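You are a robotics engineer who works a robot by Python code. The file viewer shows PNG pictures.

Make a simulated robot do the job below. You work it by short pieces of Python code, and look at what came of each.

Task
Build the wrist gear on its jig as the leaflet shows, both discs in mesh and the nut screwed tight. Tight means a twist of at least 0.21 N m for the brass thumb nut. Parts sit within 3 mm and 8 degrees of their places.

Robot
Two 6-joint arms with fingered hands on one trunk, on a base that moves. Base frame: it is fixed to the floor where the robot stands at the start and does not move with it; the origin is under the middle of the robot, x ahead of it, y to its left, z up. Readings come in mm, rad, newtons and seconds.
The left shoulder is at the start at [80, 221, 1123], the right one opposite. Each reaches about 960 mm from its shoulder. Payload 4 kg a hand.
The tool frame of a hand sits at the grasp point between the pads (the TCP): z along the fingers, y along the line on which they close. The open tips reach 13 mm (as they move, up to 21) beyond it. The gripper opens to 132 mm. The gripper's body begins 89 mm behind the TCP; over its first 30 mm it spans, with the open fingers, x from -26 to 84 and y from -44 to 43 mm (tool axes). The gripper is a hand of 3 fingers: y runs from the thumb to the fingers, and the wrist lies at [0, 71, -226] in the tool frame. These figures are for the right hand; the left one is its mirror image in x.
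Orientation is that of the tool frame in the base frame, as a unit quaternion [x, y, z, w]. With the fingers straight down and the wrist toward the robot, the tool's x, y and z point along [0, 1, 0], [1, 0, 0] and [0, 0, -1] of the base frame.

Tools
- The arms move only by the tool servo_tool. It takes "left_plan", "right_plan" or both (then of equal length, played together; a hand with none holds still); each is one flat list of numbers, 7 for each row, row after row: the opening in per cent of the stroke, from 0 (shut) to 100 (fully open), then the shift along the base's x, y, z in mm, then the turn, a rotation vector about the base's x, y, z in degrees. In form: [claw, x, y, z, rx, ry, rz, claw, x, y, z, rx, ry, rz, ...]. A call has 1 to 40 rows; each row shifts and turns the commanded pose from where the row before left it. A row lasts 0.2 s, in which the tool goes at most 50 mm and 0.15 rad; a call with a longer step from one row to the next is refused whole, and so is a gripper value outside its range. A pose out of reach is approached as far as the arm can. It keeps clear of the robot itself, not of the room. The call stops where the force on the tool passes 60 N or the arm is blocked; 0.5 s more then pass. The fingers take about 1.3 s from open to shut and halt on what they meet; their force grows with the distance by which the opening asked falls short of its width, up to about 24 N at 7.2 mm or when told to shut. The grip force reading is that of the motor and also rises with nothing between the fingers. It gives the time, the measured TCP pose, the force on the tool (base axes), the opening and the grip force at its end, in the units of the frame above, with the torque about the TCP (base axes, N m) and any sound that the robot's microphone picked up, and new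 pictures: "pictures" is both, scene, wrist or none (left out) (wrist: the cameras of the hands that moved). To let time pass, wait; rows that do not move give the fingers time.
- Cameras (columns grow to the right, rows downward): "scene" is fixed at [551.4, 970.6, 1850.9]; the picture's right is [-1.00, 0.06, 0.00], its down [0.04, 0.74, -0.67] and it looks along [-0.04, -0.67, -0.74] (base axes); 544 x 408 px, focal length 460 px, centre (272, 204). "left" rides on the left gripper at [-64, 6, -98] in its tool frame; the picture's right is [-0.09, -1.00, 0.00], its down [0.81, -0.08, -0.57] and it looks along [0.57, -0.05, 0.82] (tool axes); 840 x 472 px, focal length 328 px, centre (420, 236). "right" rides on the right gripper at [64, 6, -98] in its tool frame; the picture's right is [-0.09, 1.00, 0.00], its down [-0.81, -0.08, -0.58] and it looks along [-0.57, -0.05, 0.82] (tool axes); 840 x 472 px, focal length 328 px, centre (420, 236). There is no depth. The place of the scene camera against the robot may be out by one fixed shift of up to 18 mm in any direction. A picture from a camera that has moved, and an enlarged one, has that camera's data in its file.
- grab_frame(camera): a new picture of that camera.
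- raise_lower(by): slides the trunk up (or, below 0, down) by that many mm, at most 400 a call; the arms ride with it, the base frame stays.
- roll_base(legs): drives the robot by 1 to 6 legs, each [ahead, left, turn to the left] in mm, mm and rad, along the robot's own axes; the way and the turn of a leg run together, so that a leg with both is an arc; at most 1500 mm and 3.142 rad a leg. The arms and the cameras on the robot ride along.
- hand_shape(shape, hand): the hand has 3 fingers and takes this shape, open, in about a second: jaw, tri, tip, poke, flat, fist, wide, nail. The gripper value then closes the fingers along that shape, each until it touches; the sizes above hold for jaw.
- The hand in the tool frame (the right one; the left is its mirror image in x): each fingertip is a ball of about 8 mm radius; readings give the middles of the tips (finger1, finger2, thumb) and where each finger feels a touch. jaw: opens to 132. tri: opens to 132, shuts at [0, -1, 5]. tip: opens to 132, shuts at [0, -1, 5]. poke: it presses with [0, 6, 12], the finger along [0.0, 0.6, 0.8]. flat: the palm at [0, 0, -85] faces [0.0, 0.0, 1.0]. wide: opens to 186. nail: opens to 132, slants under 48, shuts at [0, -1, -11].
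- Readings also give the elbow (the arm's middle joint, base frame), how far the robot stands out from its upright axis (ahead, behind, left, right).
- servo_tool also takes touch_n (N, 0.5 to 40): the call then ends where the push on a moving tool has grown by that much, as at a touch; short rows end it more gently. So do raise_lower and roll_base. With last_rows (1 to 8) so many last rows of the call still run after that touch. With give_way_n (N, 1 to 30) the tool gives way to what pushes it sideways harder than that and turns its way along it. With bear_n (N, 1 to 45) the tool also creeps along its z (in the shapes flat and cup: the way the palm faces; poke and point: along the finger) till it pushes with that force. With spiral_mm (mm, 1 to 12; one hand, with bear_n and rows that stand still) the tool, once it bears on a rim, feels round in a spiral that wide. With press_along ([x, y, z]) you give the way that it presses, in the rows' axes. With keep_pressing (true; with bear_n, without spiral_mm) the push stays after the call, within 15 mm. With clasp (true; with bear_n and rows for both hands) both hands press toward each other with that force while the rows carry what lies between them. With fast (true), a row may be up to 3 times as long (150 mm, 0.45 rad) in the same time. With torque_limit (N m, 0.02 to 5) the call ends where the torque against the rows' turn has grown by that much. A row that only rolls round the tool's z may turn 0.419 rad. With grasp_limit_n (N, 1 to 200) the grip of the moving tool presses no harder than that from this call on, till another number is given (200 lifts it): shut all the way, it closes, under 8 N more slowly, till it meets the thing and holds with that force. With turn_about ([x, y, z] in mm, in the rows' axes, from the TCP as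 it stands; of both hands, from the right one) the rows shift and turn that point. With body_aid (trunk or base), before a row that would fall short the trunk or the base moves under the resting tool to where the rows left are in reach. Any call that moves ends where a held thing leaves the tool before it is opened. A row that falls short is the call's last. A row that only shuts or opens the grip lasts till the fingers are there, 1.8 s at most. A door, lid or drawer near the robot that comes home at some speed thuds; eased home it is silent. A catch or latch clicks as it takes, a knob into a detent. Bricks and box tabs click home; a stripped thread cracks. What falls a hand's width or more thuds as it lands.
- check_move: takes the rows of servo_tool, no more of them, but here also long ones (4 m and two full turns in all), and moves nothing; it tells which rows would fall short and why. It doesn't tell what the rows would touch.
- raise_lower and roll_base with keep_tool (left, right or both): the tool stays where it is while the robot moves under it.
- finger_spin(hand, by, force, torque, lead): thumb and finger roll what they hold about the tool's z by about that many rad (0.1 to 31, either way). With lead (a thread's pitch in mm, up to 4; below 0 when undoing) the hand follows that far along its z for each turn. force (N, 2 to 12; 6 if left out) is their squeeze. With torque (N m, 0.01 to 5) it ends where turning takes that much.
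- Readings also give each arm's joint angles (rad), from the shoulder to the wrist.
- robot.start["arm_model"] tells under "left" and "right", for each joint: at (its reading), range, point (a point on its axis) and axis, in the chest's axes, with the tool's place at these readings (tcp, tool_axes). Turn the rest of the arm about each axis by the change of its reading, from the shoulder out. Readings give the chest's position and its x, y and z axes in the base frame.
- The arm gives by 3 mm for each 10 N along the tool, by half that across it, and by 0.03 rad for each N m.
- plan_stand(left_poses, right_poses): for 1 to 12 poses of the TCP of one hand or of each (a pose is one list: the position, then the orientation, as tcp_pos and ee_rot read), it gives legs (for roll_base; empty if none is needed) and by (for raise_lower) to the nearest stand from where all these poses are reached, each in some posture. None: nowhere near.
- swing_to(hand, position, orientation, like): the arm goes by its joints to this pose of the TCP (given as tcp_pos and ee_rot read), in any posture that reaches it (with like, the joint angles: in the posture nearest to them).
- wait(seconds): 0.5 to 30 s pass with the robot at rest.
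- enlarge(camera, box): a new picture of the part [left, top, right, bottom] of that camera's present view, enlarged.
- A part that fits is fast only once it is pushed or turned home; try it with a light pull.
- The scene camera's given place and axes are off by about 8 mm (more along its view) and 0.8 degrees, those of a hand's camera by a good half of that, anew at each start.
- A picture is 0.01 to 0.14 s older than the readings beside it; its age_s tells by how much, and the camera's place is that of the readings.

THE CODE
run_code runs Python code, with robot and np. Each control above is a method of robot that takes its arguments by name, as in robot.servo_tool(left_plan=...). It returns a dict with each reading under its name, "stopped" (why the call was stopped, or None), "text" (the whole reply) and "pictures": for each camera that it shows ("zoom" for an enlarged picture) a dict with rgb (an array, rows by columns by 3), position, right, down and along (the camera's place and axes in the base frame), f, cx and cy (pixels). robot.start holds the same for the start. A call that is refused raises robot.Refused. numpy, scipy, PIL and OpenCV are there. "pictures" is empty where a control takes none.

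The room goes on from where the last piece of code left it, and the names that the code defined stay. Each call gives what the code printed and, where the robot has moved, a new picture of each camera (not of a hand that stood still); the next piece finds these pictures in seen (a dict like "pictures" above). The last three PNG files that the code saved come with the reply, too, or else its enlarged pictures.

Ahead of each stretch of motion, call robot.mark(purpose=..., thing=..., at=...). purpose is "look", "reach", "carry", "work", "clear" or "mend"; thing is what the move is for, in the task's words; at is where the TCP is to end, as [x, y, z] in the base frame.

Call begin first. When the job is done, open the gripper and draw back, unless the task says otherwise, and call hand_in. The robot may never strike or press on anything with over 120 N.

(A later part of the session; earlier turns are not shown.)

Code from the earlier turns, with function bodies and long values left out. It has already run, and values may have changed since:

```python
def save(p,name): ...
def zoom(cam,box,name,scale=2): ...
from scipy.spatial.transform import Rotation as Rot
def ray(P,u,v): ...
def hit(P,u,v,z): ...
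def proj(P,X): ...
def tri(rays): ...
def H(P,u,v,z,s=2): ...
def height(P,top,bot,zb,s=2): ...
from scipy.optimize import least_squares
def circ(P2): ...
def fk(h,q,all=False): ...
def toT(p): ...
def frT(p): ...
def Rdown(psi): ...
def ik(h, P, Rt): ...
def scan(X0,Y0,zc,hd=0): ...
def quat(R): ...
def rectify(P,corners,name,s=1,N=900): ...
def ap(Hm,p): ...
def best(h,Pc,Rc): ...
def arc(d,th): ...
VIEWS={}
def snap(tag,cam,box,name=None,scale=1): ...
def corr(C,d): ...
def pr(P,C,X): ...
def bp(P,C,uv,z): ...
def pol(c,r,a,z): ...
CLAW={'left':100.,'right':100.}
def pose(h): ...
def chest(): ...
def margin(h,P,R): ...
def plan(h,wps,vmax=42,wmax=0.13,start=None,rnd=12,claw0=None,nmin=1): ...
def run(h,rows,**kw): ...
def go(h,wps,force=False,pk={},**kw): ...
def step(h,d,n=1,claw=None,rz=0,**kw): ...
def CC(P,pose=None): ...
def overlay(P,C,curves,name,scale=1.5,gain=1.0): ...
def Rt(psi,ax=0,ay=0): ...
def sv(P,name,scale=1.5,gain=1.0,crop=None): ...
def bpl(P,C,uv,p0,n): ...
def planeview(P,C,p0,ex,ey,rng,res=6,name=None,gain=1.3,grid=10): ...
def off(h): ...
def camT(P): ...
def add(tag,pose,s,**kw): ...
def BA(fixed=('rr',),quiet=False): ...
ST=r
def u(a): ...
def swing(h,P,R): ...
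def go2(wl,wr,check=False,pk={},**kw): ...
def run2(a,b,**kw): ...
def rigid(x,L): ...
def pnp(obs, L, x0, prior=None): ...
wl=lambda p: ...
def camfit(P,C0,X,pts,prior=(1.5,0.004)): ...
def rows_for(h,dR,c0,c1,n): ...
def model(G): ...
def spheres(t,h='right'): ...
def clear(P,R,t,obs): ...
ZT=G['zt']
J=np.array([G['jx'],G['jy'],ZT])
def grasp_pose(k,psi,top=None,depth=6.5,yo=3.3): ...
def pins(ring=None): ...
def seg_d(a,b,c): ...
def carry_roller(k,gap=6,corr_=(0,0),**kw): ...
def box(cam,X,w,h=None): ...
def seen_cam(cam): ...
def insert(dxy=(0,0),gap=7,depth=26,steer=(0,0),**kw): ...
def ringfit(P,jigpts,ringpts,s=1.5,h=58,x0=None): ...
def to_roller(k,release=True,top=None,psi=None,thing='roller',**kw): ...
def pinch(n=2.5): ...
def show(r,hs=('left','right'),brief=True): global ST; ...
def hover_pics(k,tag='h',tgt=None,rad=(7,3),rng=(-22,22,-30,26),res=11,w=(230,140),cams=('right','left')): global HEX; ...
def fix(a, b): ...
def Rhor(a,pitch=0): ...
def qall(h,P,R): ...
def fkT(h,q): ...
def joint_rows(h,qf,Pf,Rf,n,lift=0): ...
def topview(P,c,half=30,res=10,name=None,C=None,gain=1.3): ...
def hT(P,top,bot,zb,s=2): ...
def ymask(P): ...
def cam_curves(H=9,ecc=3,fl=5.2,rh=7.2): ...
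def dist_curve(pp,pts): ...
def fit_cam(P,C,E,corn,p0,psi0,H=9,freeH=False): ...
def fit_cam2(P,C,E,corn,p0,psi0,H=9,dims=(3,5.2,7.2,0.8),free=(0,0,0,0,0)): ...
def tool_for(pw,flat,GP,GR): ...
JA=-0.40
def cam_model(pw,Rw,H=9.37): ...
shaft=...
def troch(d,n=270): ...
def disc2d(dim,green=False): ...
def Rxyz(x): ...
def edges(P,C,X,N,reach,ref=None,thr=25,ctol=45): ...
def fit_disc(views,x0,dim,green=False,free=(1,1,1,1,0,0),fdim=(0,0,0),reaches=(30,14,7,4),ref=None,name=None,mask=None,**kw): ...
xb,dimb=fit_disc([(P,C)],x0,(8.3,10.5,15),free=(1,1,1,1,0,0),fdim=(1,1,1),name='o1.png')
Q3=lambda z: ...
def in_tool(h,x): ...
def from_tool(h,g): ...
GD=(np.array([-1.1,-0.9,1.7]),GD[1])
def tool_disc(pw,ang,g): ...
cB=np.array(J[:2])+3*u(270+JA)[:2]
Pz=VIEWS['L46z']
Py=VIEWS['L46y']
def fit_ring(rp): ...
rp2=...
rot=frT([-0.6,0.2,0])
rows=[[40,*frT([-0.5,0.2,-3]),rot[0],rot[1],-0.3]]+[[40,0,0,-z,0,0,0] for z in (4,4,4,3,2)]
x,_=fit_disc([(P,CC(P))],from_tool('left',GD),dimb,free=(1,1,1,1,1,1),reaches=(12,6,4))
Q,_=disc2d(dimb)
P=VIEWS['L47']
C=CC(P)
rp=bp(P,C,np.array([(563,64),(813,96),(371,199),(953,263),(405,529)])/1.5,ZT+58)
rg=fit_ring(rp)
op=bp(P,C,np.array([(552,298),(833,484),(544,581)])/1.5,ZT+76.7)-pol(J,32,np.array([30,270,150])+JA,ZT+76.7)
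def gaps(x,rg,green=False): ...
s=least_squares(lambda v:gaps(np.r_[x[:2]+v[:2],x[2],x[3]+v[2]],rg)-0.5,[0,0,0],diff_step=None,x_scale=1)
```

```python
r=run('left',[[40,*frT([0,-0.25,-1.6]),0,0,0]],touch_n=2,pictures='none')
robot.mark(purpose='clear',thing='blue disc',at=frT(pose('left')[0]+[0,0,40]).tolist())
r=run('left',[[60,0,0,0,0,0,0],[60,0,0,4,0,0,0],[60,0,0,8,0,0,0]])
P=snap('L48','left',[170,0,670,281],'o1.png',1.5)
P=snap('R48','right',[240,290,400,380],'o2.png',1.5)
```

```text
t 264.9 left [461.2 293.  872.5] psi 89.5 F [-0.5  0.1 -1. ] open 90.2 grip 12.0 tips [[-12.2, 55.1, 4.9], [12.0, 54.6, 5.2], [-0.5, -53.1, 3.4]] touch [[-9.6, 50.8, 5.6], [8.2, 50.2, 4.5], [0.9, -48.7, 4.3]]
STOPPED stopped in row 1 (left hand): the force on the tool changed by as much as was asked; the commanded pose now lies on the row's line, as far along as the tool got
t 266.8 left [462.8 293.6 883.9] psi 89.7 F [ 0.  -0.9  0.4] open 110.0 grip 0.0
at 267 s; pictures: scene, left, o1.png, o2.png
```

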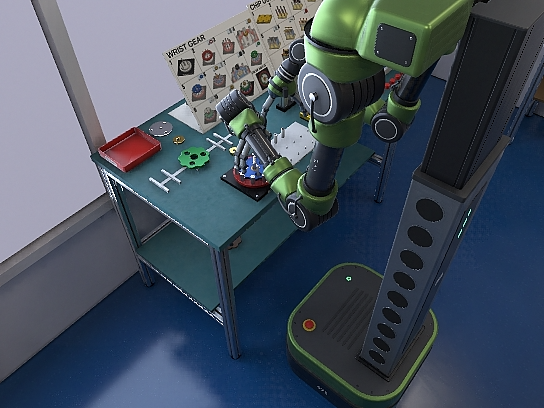

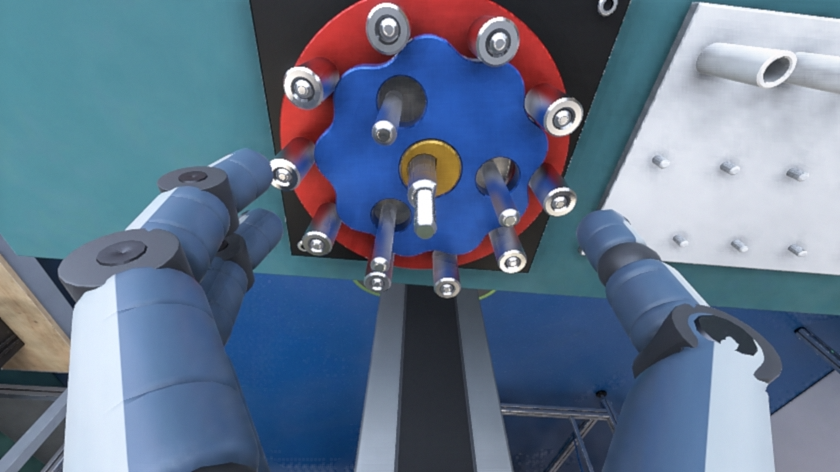

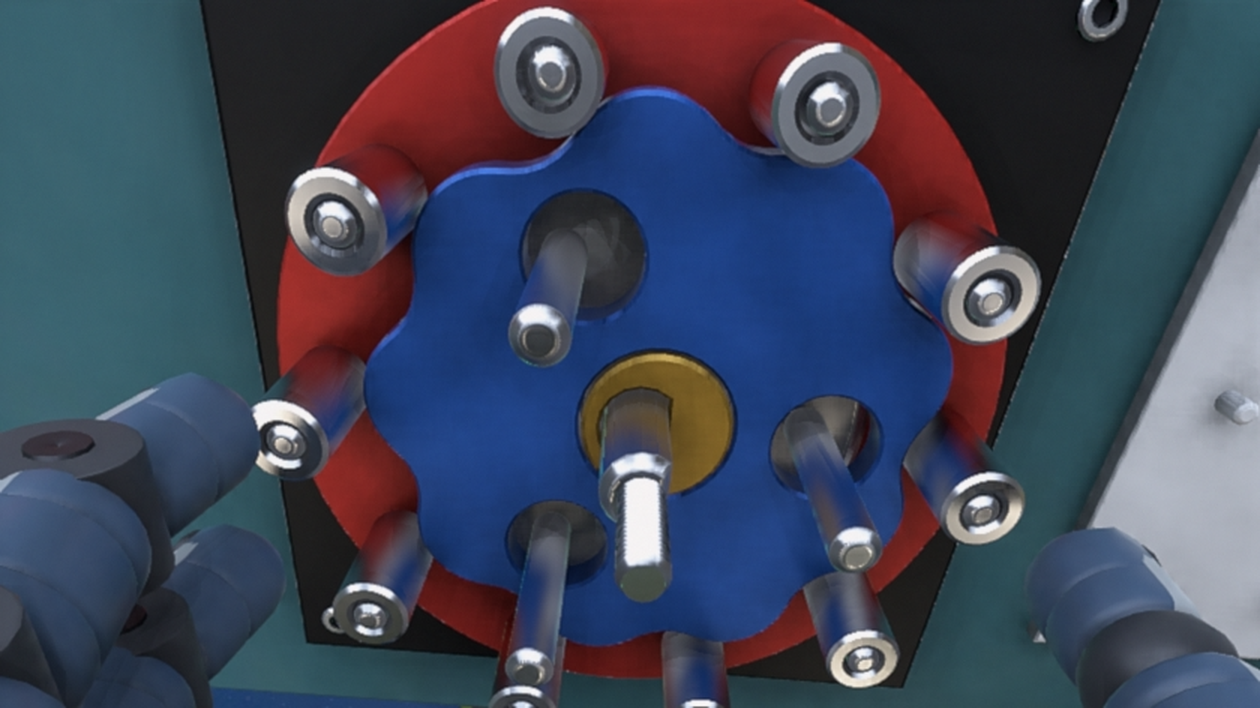

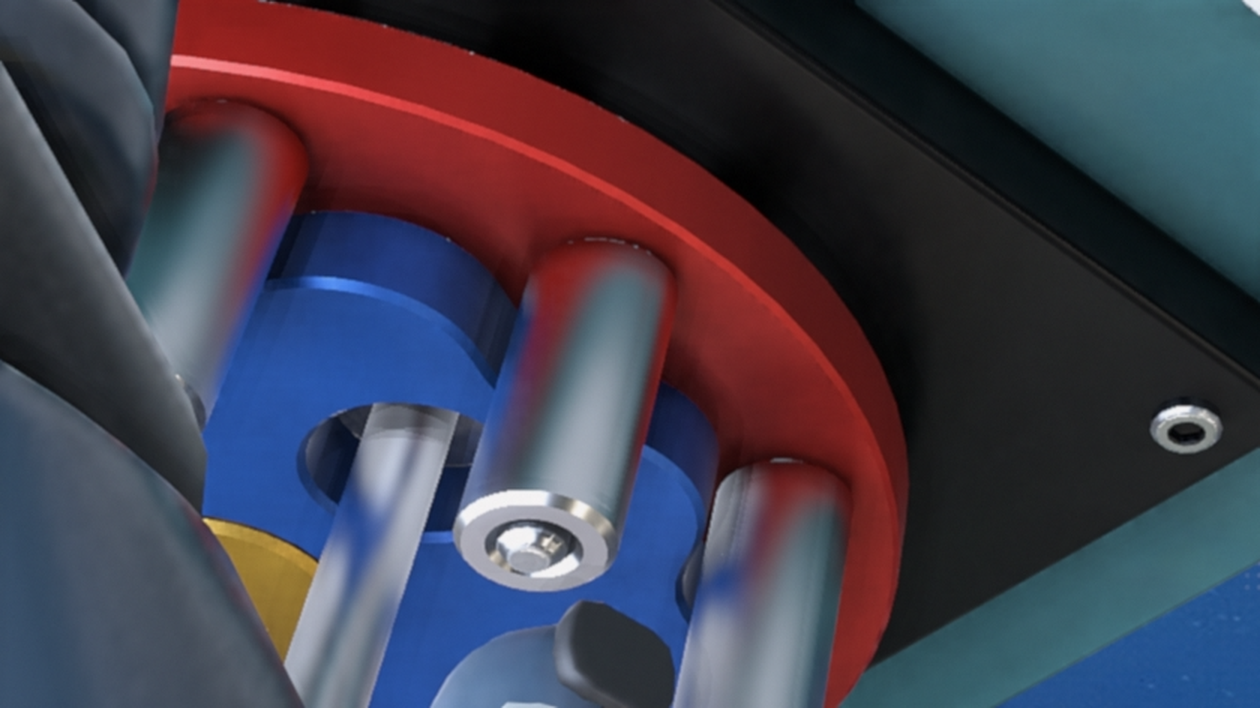

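```python
P=VIEWS['L48']; x,_=fit_disc([(P,CC(P))],[*cB,ZT+39,149,0,0],dimb,free=(1,1,1,1,1,1),reaches=(14,6,4)); print(x[:2]-J[:2]); XBLUE=x
print('chest',chest()[0])
jobs=[('left','spacer',[795,330,ZT+2],range(90,166,15)),('left','spacer hi',[795,330,ZT+70],range(90,166,15)),('left','jig lo',[J[0],J[1],ZT+45],(90,110,130,210,230)),('left','jig hi',[J[0],J[1],ZT+110],(90,110,130,210,230)),('left','cap',[893,328,ZT+10],range(90,166,15)),('left','green',[680,365,ZT+20],range(90,166,15)),('right','slv',[516,125,ZT+100],(230,245,260)),('right','jig hi',[J[0],J[1],ZT+120],(240,255,270,285,300)),('right','cam',[615,160,ZT+15],range(215,320,20))]
for dz in (0,-40,-70,-100):
    print('dz',dz)
    for h,n,p_,pss in jobs: print('  ',h,n,[(ps,round(float(margin(h,np.array(p_)-[0,0,dz],Rt(ps))[1]),2)) for ps in pss])
sv(VIEWS['L43sp'],'o1.png',1.0); Z=snap('S48','scene',[140,110,220,170],'o2.png',1.5)
```

```text
disc [463.05 292.7 ] z 38.93 ang 147.71 tilt [0.05 0.28] dim [ 8.23 10.71 15.01] n 428 med res 0.36
[ 0.22 -2.04]
chest [  14.31  228.3  1373.  ]
dz 0
   left spacer [(90, -1.0), (105, -1.0), (120, -1.0), (135, -1.0), (150, -1.0), (165, -1.0)]
   left spacer hi [(90, -1.0), (105, -1.0), (120, -1.0), (135, 0.47), (150, 0.39), (165, 0.0)]
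   left jig lo [(90, 0.33), (110, 0.54), (130, 0.43), (210, 0.49), (230, 0.28)]
   left jig hi [(90, 0.19), (110, 0.38), (130, 0.36), (210, 0.33), (230, 0.14)]
   left cap [(90, -1.0), (105, -1.0), (120, -1.0), (135, -1.0), (150, -1.0), (165, -1.0)]
   left green [(90, 0.47), (105, 0.6), (120, 0.74), (135, 0.67), (150, 0.36), (165, 0.02)]
   right slv [(230, 0.48), (245, 0.41), (260, 0.27)]
   right jig hi [(240, 0.26), (255, 0.47), (270, 0.36), (285, 0.22), (300, 0.08)]
   right cam [(215, 0.28), (235, 0.68), (255, 0.61), (275, 0.42), (295, 0.24), (315, 0.08)]
dz -40
   left spacer [(90, -1.0), (105, -1.0), (120, -1.0), (135, -1.0), (150, 0.41), (165, 0.02)]
   left spacer hi [(90, -1.0), (105, -1.0), (120, 0.51), (135, 0.66), (150, 0.34), (165, -0.01)]
   left jig lo [(90, 0.24), (110, 0.44), (130, 0.38), (210, 0.39), (230, 0.19)]
   left jig hi [(90, 0.1), (110, 0.27), (130, 0.31), (210, 0.23), (230, 0.05)]
   left cap [(90, -1.0), (105, -1.0), (120, -1.0), (135, -1.0), (150, -1.0), (165, -1.0)]
   left green [(90, 0.37), (105, 0.51), (120, 0.64), (135, 0.61), (150, 0.32), (165, 0.01)]
   right slv [(230, 0.42), (245, 0.31), (260, 0.18)]
   right jig hi [(240, 0.22), (255, 0.37), (270, 0.26), (285, 0.14), (300, 0.0)]
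   right cam [(215, 0.25), (235, 0.63), (255, 0.52), (275, 0.33), (295, 0.15), (315, -0.02)]
dz -70
   left spacer [(90, -1.0), (105, -1.0), (120, -1.0), (135, 0.49), (150, 0.39), (165, 0.0)]
   left spacer hi [(90, -1.0), (105, 0.38), (120, 0.64), (135, 0.62), (150, 0.31), (165, -0.02)]
   left jig lo [(90, 0.18), (110, 0.36), (130, 0.35), (210, 0.32), (230, 0.13)]
   left jig hi [(90, 0.03), (110, 0.19), (130, 0.28), (210, 0.16), (230, -0.01)]
   left cap [(90, -1.0), (105, -1.0), (120, -1.0), (135, -1.0), (150, -1.0), (165, -1.0)]
   left green [(90, 0.31), (105, 0.44), (120, 0.57), (135, 0.58), (150, 0.3), (165, 0.0)]
   right slv [(230, 0.34), (245, 0.24), (260, 0.11)]
   right jig hi [(240, 0.2), (255, 0.3), (270, 0.2), (285, 0.08), (300, -0.05)]
   right cam [(215, 0.23), (235, 0.59), (255, 0.46), (275, 0.27), (295, 0.08), (315, -0.09)]
dz -100
   left spacer [(90, -1.0), (105, -1.0), (120, 0.46), (135, 0.65), (150, 0.35), (165, -0.01)]
   left spacer hi [(90, -1.0), (105, 0.54), (120, 0.7), (135, 0.58), (150, 0.28), (165, -0.03)]
   left jig lo [(90, 0.11), (110, 0.29), (130, 0.32), (210, 0.24), (230, 0.06)]
   left jig hi [(90, -0.03), (110, 0.12), (130, 0.23), (210, 0.08), (230, -0.07)]
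   left cap [(90, -1.0), (105, -1.0), (120, -1.0), (135, -1.0), (150, -1.0), (165, -1.0)]
   left green [(90, 0.25), (105, 0.38), (120, 0.51), (135, 0.54), (150, 0.28), (165, -0.01)]
   right slv [(230, 0.26), (245, 0.17), (260, 0.05)]
   right jig hi [(240, 0.18), (255, 0.22), (270, 0.13), (285, 0.02), (300, -0.1)]
   right cam [(215, 0.21), (235, 0.55), (255, 0.39), (275, 0.21), (295, 0.02), (315, -0.15)]
at 267 s; pictures: o1.png, o2.png
```

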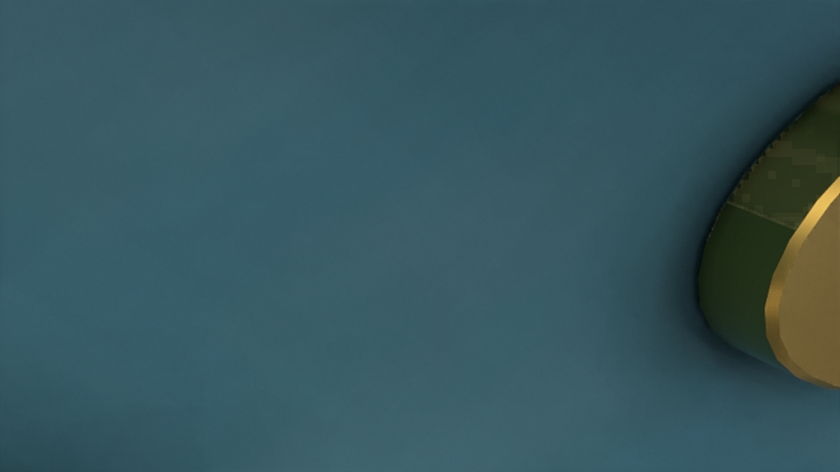

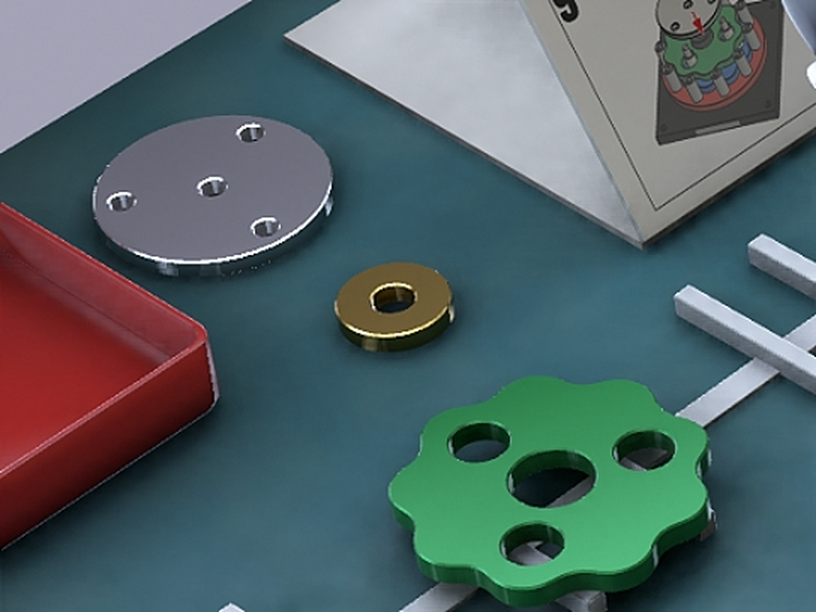

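```python
print([l for l in ST['text'].split('\n') if l.startswith(('stands','robot x','trunk','chest'))])
P=VIEWS['L43green']; sv(P,'o1.png',1.5)
P=VIEWS['L42blue']; c=bp(P,CC(P),np.array([(828,632),(1028,652)])/1.5,ZT+17.5); print(c)
Z=VIEWS['S48']; print(Z['rgb'].shape); CS=CC(Z)
pts=np.array([(551,478),(478,441),(644,451),(533,543),(393,298),(212,185),(250,132),(120,201),(264,227)])/1.5
W=bp(Z,CS,pts[:4],ZT+17.5); print(W, np.degrees(np.arctan2(*(W[1:]-W[0])[:,1::-1].T)))
xg,_=fit_disc([(VIEWS[t],CC(VIEWS[t])) for t in ('L43green',)],[*W[0],np.degrees(np.arctan2(*(W[1]-W[0])[1::-1])),0,0],dimb,green=True,free=(1,1,0,1,0,0),reaches=(40,25,14,7,4),ref=np.array([45,130,60]),name='o1.png')
print(bp(Z,CS,pts[4:],ZT+8))
```

```text
['trunk travel left (down, up): [-625.0, 215.0]', 'robot x, y, heading: [166.5, 162.1, -0.764]', 'stands out: [580.0, 290.0, 306.0, 299.0]', 'chest position: [167.4, 155.9, 1373.0]', 'chest axes: [[0.7217, -0.6922, -0.002], [0.6922, 0.7217, 0.0002], [0.0013, -0.0015, 1.0]]']
[[653.55 392.19 816.87]
 [702.87 370.85 816.87]]
(408, 544, 3)
[[672.72 364.63 816.87]
 [704.89 367.   816.87]
 [658.45 336.02 816.87]
 [654.38 390.31 816.87]] [   4.21 -116.5   125.53]
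disc [673.2  363.53] z 17.5 ang 4.63 tilt [0. 0.] dim [ 8.23 10.71 15.01] n 310 med res 0.31
[[791.55 327.25 807.37]
 [888.05 324.83 807.37]
 [900.62 295.98 807.37]
 [906.57 351.26 807.37]
 [855.77 329.11 807.37]]
at 267 s; pictures: o1.png
```

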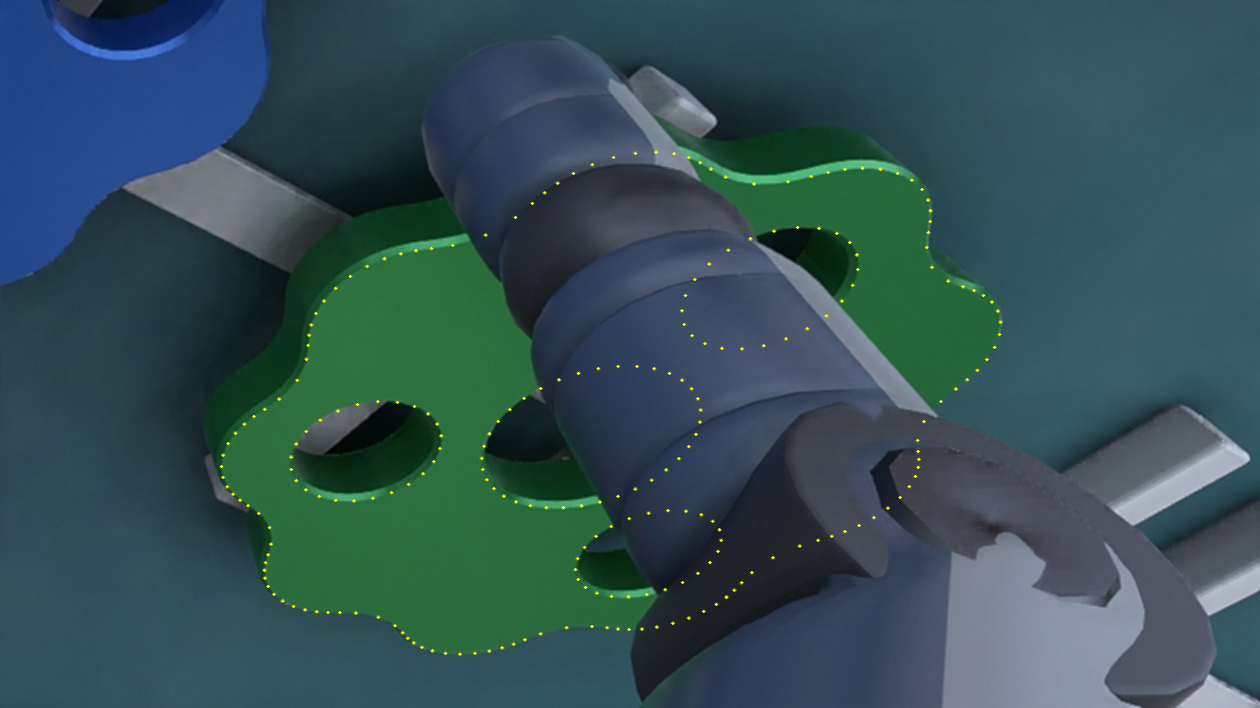

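```python
W=bp(Z,CS,np.array([(335,300),(453,298),(393,262),(393,338),(371,298),(416,298)])/1.5,ZT+8); print('spacer',circ(W[:4]),np.linalg.norm(W[4]-W[5]))
W=bp(Z,CS,np.array([(93,200),(333,180),(230,115),(200,262),(130,145),(290,240)])/1.5,ZT+8); print('cap',circ(W))
def margin2(h,P,R,dx=0,dy=0,dz=0,dth=0):
    c,Rc=chest(); U,_,Vt=np.linalg.svd(Rc); Rc=Rot.from_euler('z',dth,degrees=True).as_matrix()@U@Vt; c=c+[dx,dy,dz]
    return best(h,Rc.T@(np.asarray(P)-c),Rc.T@R)
jobs=[('left','spacer',[792,326,ZT],range(60,166,15)),('left','cap',[888,324,ZT+10],range(60,166,15)),('left','jig45',[J[0],J[1],ZT+45],(90,110,130,150,190,210)),('left','jig110',[J[0],J[1],ZT+110],(90,110,130,150,190,210)),('left','green',[673,363,ZT+20],(85,125,165,205)),('right','slv',[516,125,ZT+100],(215,230,245,260)),('right','jig120',[J[0],J[1],ZT+120],(240,255,270,285,300)),('right','cam',[615,160,ZT+15],range(215,320,20))]
for kw in (dict(dz=-90),dict(dth=-15,dz=-130),dict(dth=-20,dz=-100),dict(dth=-25,dz=-60),dict(dth=-30,dz=-40),dict(dz=-260)):
    print(kw)
    for h,n,p_,pss in jobs: print('  ',h,n,[(ps,round(float(margin2(h,np.array(p_),Rt(ps),**kw)[1]),2)) for ps in pss])
fr=robot.grab_frame(camera='scene')['pictures']['scene']; Z2=snap('Sbase','scene',[260,230,470,400],'o1.png',1.5)
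```

```text
spacer (array([790.67, 327.64]), np.float64(20.481677128021364), np.float64(0.15143087522194076)) 15.563852668633986
cap (array([886.22, 325.44]), np.float64(42.1100332813575), np.float64(0.5721314994375868))
{'dz': -90}
   left spacer [(60, -1.0), (75, -1.0), (90, -1.0), (105, -1.0), (120, 0.42), (135, 0.62), (150, 0.35), (165, -0.01)]
   left cap [(60, -1.0), (75, -1.0), (90, -1.0), (105, -1.0), (120, -1.0), (135, -1.0), (150, -1.0), (165, -1.0)]
   left jig45 [(90, 0.13), (110, 0.31), (130, 0.33), (150, -0.01), (190, 0.4), (210, 0.27)]
   left jig110 [(90, -0.01), (110, 0.14), (130, 0.26), (150, -0.03), (190, 0.24), (210, 0.11)]
   left green [(85, 0.21), (125, 0.56), (165, -0.01), (205, 0.49)]
   right slv [(215, 0.15), (230, 0.29), (245, 0.19), (260, 0.07)]
   right jig120 [(240, 0.18), (255, 0.25), (270, 0.15), (285, 0.04), (300, -0.09)]
   right cam [(215, 0.21), (235, 0.56), (255, 0.41), (275, 0.23), (295, 0.04), (315, -0.13)]
{'dth': -15, 'dz': -130}
   left spacer [(60, 0.2), (75, 0.26), (90, 0.36), (105, 0.48), (120, 0.6), (135, 0.57), (150, 0.29), (165, -0.01)]
   left cap [(60, -1.0), (75, -1.0), (90, -1.0), (105, -1.0), (120, -1.0), (135, -1.0), (150, 0.42), (165, 0.05)]
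   left jig45 [(90, -0.01), (110, 0.17), (130, 0.16), (150, -0.0), (190, 0.16), (210, 0.14)]
   left jig110 [(90, -0.15), (110, -0.02), (130, 0.07), (150, -0.03), (190, 0.07), (210, -0.04)]
   left green [(85, 0.03), (125, 0.38), (165, 0.01), (205, 0.39)]
   right slv [(215, 0.14), (230, 0.25), (245, 0.16), (260, 0.06)]
   right jig120 [(240, 0.21), (255, 0.21), (270, 0.12), (285, 0.01), (300, -0.11)]
   right cam [(215, 0.22), (235, 0.56), (255, 0.42), (275, 0.25), (295, 0.08), (315, -0.08)]
{'dth': -20, 'dz': -100}
   left spacer [(60, 0.18), (75, 0.26), (90, 0.37), (105, 0.5), (120, 0.62), (135, 0.61), (150, 0.32), (165, 0.02)]
   left cap [(60, -1.0), (75, -1.0), (90, -1.0), (105, -1.0), (120, -1.0), (135, 0.38), (150, 0.44), (165, 0.07)]
   left jig45 [(90, 0.05), (110, 0.21), (130, 0.16), (150, 0.03), (190, 0.17), (210, 0.21)]
   left jig110 [(90, -0.11), (110, 0.05), (130, 0.05), (150, -0.0), (190, 0.06), (210, 0.04)]
   left green [(85, 0.05), (125, 0.42), (165, 0.04), (205, 0.39)]
   right slv [(215, 0.18), (230, 0.34), (245, 0.25), (260, 0.13)]
   right jig120 [(240, 0.26), (255, 0.29), (270, 0.19), (285, 0.08), (300, -0.05)]
   right cam [(215, 0.25), (235, 0.62), (255, 0.51), (275, 0.35), (295, 0.19), (315, 0.07)]
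{'dth': -25, 'dz': -60}
   left spacer [(60, 0.22), (75, 0.3), (90, 0.41), (105, 0.54), (120, 0.67), (135, 0.66), (150, 0.37), (165, 0.05)]
   left cap [(60, -1.0), (75, -1.0), (90, -1.0), (105, -1.0), (120, -1.0), (135, 0.39), (150, 0.49), (165, 0.11)]
   left jig45 [(90, 0.12), (110, 0.25), (130, 0.21), (150, 0.08), (190, 0.2), (210, 0.25)]
   left jig110 [(90, -0.04), (110, 0.12), (130, 0.07), (150, 0.04), (190, 0.07), (210, 0.12)]
   left green [(85, 0.1), (125, 0.48), (165, 0.08), (205, 0.41)]
   right slv [(215, 0.22), (230, 0.46), (245, 0.35), (260, 0.23)]
   right jig120 [(240, 0.32), (255, 0.39), (270, 0.29), (285, 0.16), (300, 0.03)]
   right cam [(215, 0.31), (235, 0.7), (255, 0.64), (275, 0.49), (295, 0.36), (315, -1.0)]
{'dth': -30, 'dz': -40}
   left spacer [(60, 0.21), (75, 0.3), (90, 0.41), (105, 0.54), (120, 0.68), (135, 0.7), (150, 0.41), (165, 0.08)]
   left cap [(60, -1.0), (75, -1.0), (90, -1.0), (105, -1.0), (120, -1.0), (135, 0.49), (150, 0.51), (165, 0.14)]
   left jig45 [(90, 0.15), (110, 0.26), (130, 0.22), (150, 0.14), (190, 0.21), (210, 0.25)]
   left jig110 [(90, -0.01), (110, 0.12), (130, 0.07), (150, 0.05), (190, 0.06), (210, 0.11)]
   left green [(85, 0.1), (125, 0.5), (165, 0.12), (205, 0.4)]
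   right slv [(215, 0.25), (230, 0.5), (245, 0.42), (260, 0.29)]
   right jig120 [(240, 0.36), (255, 0.45), (270, 0.34), (285, 0.21), (300, 0.08)]
   right cam [(215, 0.36), (235, 0.78), (255, 0.67), (275, -1.0), (295, -1.0), (315, -1.0)]
{'dz': -260}
   left spacer [(60, -1.0), (75, -1.0), (90, 0.34), (105, 0.43), (120, 0.52), (135, 0.48), (150, 0.22), (165, -0.05)]
   left cap [(60, -1.0), (75, -1.0), (90, -1.0), (105, -1.0), (120, -1.0), (135, -1.0), (150, -1.0), (165, -1.0)]
   left jig45 [(90, -0.22), (110, -0.12), (130, -0.05), (150, -0.07), (190, -0.07), (210, -0.14)]
   left jig110 [(90, -0.31), (110, -0.26), (130, -0.23), (150, -0.22), (190, -0.23), (210, -0.27)]
   left green [(85, -0.07), (125, 0.22), (165, -0.05), (205, 0.28)]
   right slv [(215, -0.12), (230, -0.14), (245, -0.18), (260, -0.24)]
   right jig120 [(240, -0.11), (255, -0.14), (270, -0.18), (285, -0.24), (300, -0.32)]
   right cam [(215, 0.11), (235, 0.2), (255, 0.08), (275, -0.06), (295, -0.23), (315, -0.41)]
at 267 s; pictures: o1.png
```

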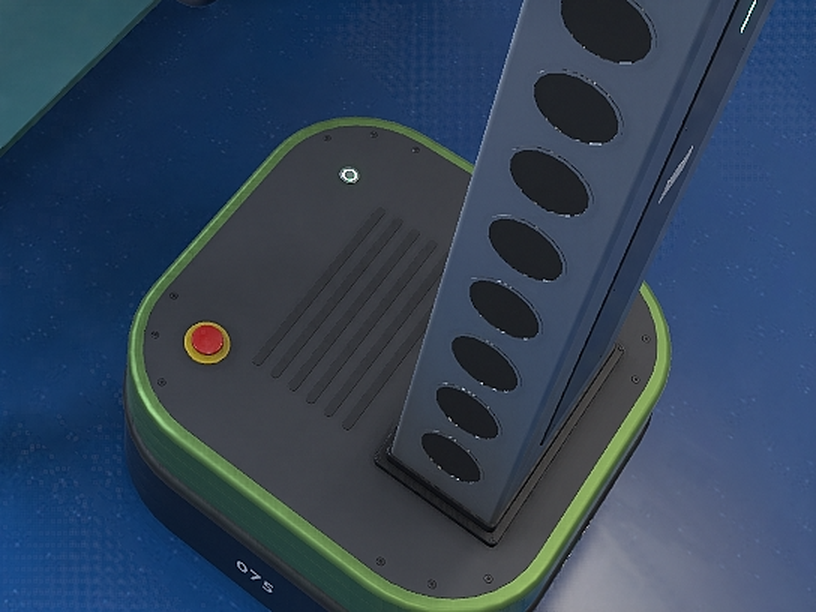

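```python
Z3=snap('Sleg','scene',[190,190,400,370]); CS3=CC(Z3); sv(Z3,'o1.png',2.0,1.6)
P=Z2; C2=CC(P); pts=np.array([(370,118),(320,124),(280,152),(150,300),(130,350),(145,410),(190,455),(390,590),(450,606),(520,590),(560,555),(660,410),(672,350),(650,290),(470,165)])/1.5
for z in (200,250,300): W=bp(P,C2,pts,z); print(z,W[:,0].min().round(),W[:,0].max().round(),W[:,1].min().round(),W[:,1].max().round())
```

```text
200 -234.0 259.0 -42.0 449.0
250 -235.0 242.0 -8.0 469.0
300 -237.0 226.0 26.0 488.0
at 267 s; pictures: o1.png
```

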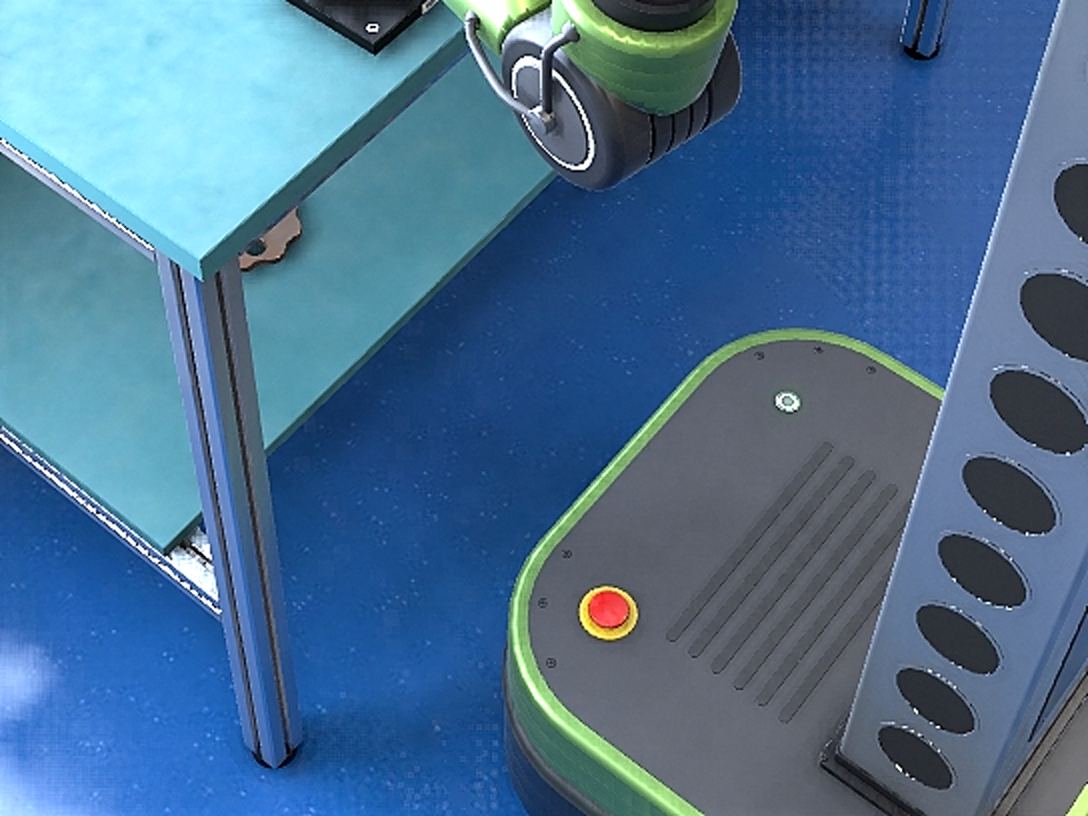

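```python
print('foot',bp(Z3,CS3,np.array([(272,755),(922,48)])/2,0))
for z in (200,250,300,350): print(z,bp(Z3,CS3,np.array([(165,545),(270,452),(553,175)])/2,z).round())
print('top corner',bp(Z3,CS3,np.array([(200,258)])/2,ZT))
import time
req=[('left',[791,327,ZT-1],(120,135,150)),('left',[791,327,ZT+60],(120,135,150)),('left',[887,324,ZT+9],(135,145,155)),('left',[887,324,ZT+60],(135,145,155)),('left',[J[0],J[1],ZT+35],(149.6,)),('left',[J[0],J[1],ZT+95],(149.6,)),('left',[673,363,ZT+20],(84.6,124.6)),('left',[J[0],J[1],ZT+115],(110,)),('right',[516,85,ZT+90],(235,)),('right',[J[0],J[1],ZT+125],(270,)),('right',[615,160,ZT+15],(235,255,275))]
out=[];t0=time.time()
for dx in (0,40,80):
  for dy in (0,-60,-120):
    for dth in (0,-15,-30):
      for dz in (0,-50,-100):
        m=[max(margin2(h,np.array(p_),Rt(ps),dx=dx,dy=dy,dz=dz,dth=dth)[1] for ps in pss) for h,p_,pss in req]; out.append((min(m),dx,dy,dth,dz,np.round(m,2)))
out.sort(key=lambda o:-o[0]); print(time.time()-t0)
for o in out[:14]: print(o)
```

```text
foot [[ 388.44  555.61    0.  ]
 [ 383.59 -591.05    0.  ]]
200 [[521. 531. 200.]
 [513. 402. 200.]
 [512. -20. 200.]]
250 [[496. 548. 250.]
 [489. 423. 250.]
 [488.  13. 250.]]
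300 [[472. 564. 300.]
 [465. 444. 300.]
 [464.  47. 300.]]
350 [[448. 581. 350.]
 [441. 464. 350.]
 [440.  80. 350.]]
top corner [[355.34 575.11 799.37]]
1.328829288482666
(np.float64(0.15685879800735192), 0, -60, -30, 0, array([0.86, 0.7 , 0.37, 0.65, 0.31, 0.16, 0.52, 0.16, 0.61, 0.5 , 0.52]))
(np.float64(0.14144936597122726), 0, 0, -30, 0, array([0.78, 0.67, 0.38, 0.61, 0.18, 0.14, 0.59, 0.19, 0.56, 0.41, 0.67]))
(np.float64(0.09629620401810612), 80, -120, -15, 0, array([0.78, 0.64, 0.72, 0.82, 0.26, 0.1 , 0.46, 0.11, 0.38, 0.52, 0.78]))
(np.float64(0.09627189355239762), 80, -60, -15, 0, array([0.77, 0.68, 0.67, 0.78, 0.26, 0.1 , 0.54, 0.11, 0.5 , 0.44, 0.69]))
(np.float64(0.09484726571649782), 40, 0, -30, 0, array([0.73, 0.64, 0.72, 0.74, 0.14, 0.09, 0.56, 0.11, 0.52, 0.38, 0.77]))
(np.float64(0.09230543472000363), 80, -60, 0, -50, array([0.7 , 0.61, 0.41, 0.58, 0.13, 0.09, 0.5 , 0.14, 0.32, 0.3 , 0.53]))
(np.float64(0.08326043149524853), 40, -60, -30, 0, array([0.79, 0.64, 0.73, 0.82, 0.24, 0.08, 0.48, 0.11, 0.58, 0.47, 0.73]))
(np.float64(0.05982553999254048), 40, -60, -15, -50, array([0.73, 0.63, 0.6 , 0.73, 0.2 , 0.06, 0.46, 0.1 , 0.43, 0.34, 0.62]))
(np.float64(0.05619355329544273), 0, 0, -30, -50, array([0.69, 0.61, 0.61, 0.73, 0.15, 0.06, 0.47, 0.09, 0.45, 0.31, 0.76]))
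(np.float64(0.04295271840462456), 80, -120, 0, -50, array([0.77, 0.63, 0.48, 0.65, 0.22, 0.09, 0.43, 0.04, 0.29, 0.38, 0.61]))
(np.float64(0.02859838267666781), 80, 0, -30, 0, array([0.7 , 0.62, 0.77, 0.68, 0.06, 0.03, 0.55, 0.03, 0.5 , 0.36, 0.72]))
(np.float64(0.0247104695858702), 0, -60, -30, -50, array([0.73, 0.59, 0.64, 0.76, 0.18, 0.04, 0.41, 0.02, 0.51, 0.4 , 0.69]))
(np.float64(0.020959896541393075), 80, -60, -30, 0, array([0.74, 0.6 , 0.86, 0.73, 0.19, 0.02, 0.46, 0.04, 0.55, 0.45, 0.76]))
(np.float64(0.00608401878756526), 80, -60, 0, -100, array([0.63, 0.56, 0.57, 0.69, 0.1 , 0.01, 0.38, 0.01, 0.24, 0.18, 0.41]))
at 267 s; pictures: none, as the robot has not moved
```

```python
kw=dict(dx=15,dy=-50,dth=-28)
print([round(max(margin2(h,np.array(p_),Rt(ps),**kw)[1] for ps in pss),2) for h,p_,pss in req], margin2('right',*pose('right'),**kw)[1])
SP=np.array([791,327,ZT+8]); p,R=pose('left'); Pw=np.array([715,322,ZT+95])
print(margin('left',Pw,Rt(135))[1],margin2('left',Pw,Rt(135),**kw)[1])
robot.mark(purpose='reach',thing='brass spacer',at=frT([*SP[:2],ZT]).tolist())
r=go('left',[(p+[4,0,26],None,62,18),(p+[60,5,32],Rt(100),65,36),(Pw,Rt(135),70,42)],pictures='none')
show(robot.hand_shape(shape='nail',hand='left'),('left',)); CLAW['left']=100
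r=robot.roll_base(legs=[[26.7,-44.9,float(np.radians(-28))]],keep_tool='both'); show(r); print(chest()[0],[l for l in r['text'].split('\n') if l.startswith(('robot x','chest'))])
P=snap('L49','left',[0,0,840,472],'o1.png',1.5)
```

```text
[np.float64(0.84), np.float64(0.7), np.float64(0.54), np.float64(0.67), np.float64(0.29), np.float64(0.14), np.float64(0.53), np.float64(0.17), np.float64(0.59), np.float64(0.47), np.float64(0.74)] 0.5416354518747966
0.5386368888626585 0.5288535070870906
t 269.1 left [713.1 320.9 893.9] psi 134.4 F [ 1.2  0.  -0.2] open 127.5 grip 0.2
t 270.0 left [713.1 320.8 894.1] psi 134.4 F [-0.4  0.   0.3] open 129.1 grip 0.1
t 274.7 left [714.3 322.8 894.8] psi 134.5 F [-0.1  0.2 -0.4] open 129.2 grip 0.0
t 274.7 right [513.1  87.4 899.3] psi 234.9 F [-0.6  0.  -0.7] open 131.3 grip 0.1
[  30.74  179.26 1372.7 ] ['robot x, y, heading: [141.7, 112.7, -1.248]', 'chest position: [145.6, 109.0, 1372.7]', 'chest axes: [[0.3138, -0.9495, -0.0022], [0.9495, 0.3138, -0.0015], [0.0021, -0.0016, 1.0]]']
at 275 s; pictures: scene, left, o1.png
```

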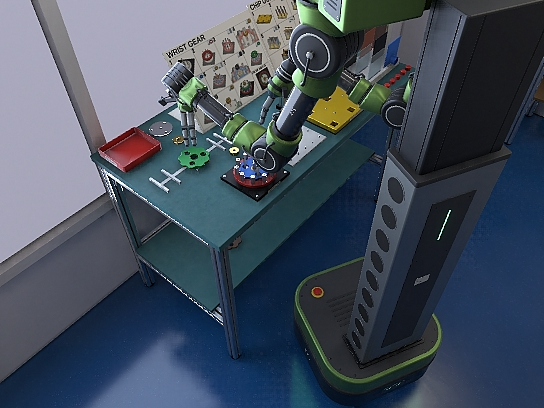

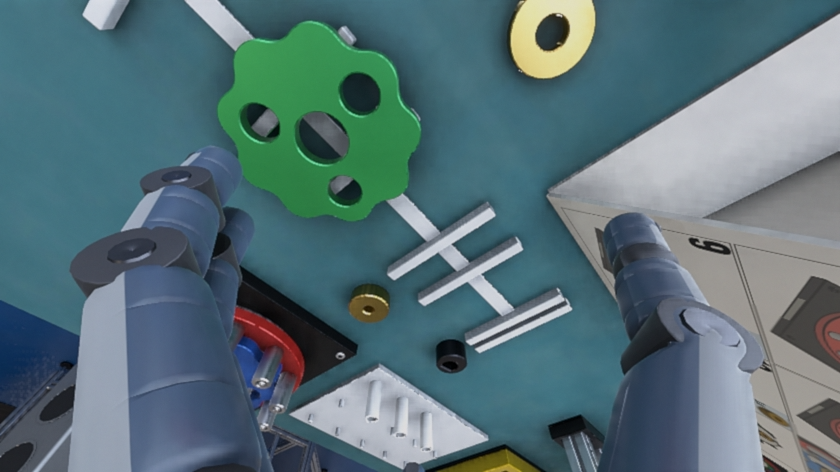

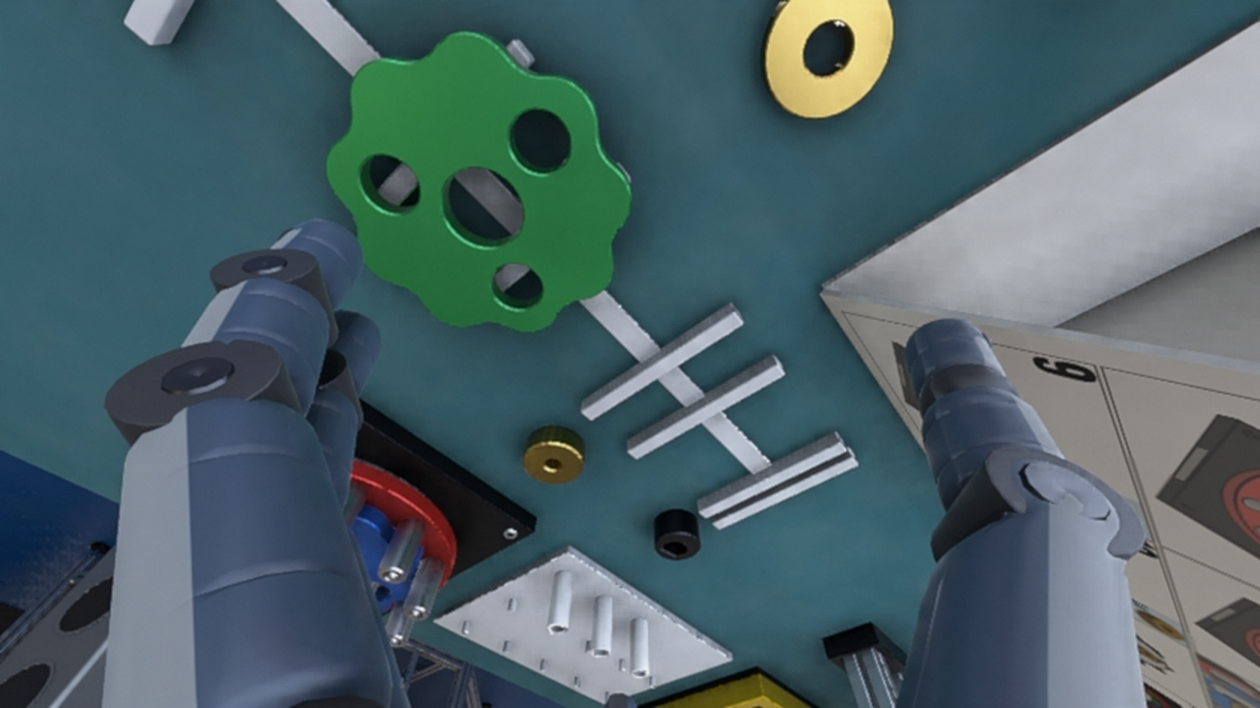

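```python
P=snap('L49green','left',[130,5,530,230]); xg2,dg=fit_disc([(P,CC(P))],xg,dimb,green=True,free=(1,1,1,1,0,0),reaches=(20,12,7,4),ref=np.array([45,130,60]))
P=VIEWS['L49']; print('leaflet corner',bp(P,CC(P),np.array([(823,293),(1260,20),(920,450)])/1.5,ZT+1))
print('rails',bp(P,CC(P),np.array([(588,412),(738,317),(634,452),(781,367),(705,512),(840,442),(718,522),(853,455)])/1.5,ZT+8.5).round(1))
P=snap('L49sp','left',[480,0,630,85],'o1.png',1.5); snap('L49cam','left',[400,325,540,404],'o2.png',1.5); snap('L49nut','left',[300,265,440,344])
def fit_circle_edges(P,C,c,r,inward=False,reaches=(20,10,5),ref=None,freez=False,**kw):
    c=np.array(c,float); t=np.arange(0,360,4.)
    for reach in reaches:
        N=pol((0,0),1,t,0)*(-1 if inward else 1); I,E_,n=edges(P,C,pol(c,r,t,c[2]),N,reach,ref,**kw)
        s=least_squares(lambda v:((pr(P,C,pol(v[:2],v[2],t[I],c[2]))-E_)*n).sum(1),[c[0],c[1],r],loss='cauchy',f_scale=max(.7,reach/6)); c[:2]=s.x[:2]; r=s.x[2]
    print('circle',c[:2].round(2),'r',round(r,2),'n',len(I),'res',np.median(abs(s.fun)).round(2)); return c,r
P=VIEWS['L49sp']; c1,r1=fit_circle_edges(P,CC(P),SP,19.5,thr=35); c2,r2=fit_circle_edges(P,CC(P),SP,8,inward=True,thr=35)
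t=np.arange(0,360,6); overlay(P,CC(P),[pol(c1,r1,t,ZT+8),pol(c2,r2,t,ZT+8),pol(c2,r2-0.7,t,ZT+0.7),pol(c1,r1+0.7,t,ZT+0.7)],'o1.png')
```

```text
disc [673.01 363.51] z 17.86 ang 4.58 tilt [0. 0.] dim [ 8.23 10.71 15.01] n 486 med res 0.35
leaflet corner [[750.27 244.13 800.37]
 [901.95 244.15 800.37]
 [745.46 123.14 800.37]]
rails [[630.4 263.3 807.9]
 [717.  262.  807.9]
 [629.9 227.2 807.9]
 [717.5 226.8 807.9]
 [629.9 162.4 807.9]
 [716.4 165.  807.9]
 [630.4 149.8 807.9]
 [717.3 151.8 807.9]]
circle [792.21 326.17] r 19.29 n 66 res 0.26
circle [792.21 326.17] r 8.12 n 89 res 0.2
at 275 s; pictures: o2.png, o1.png
```

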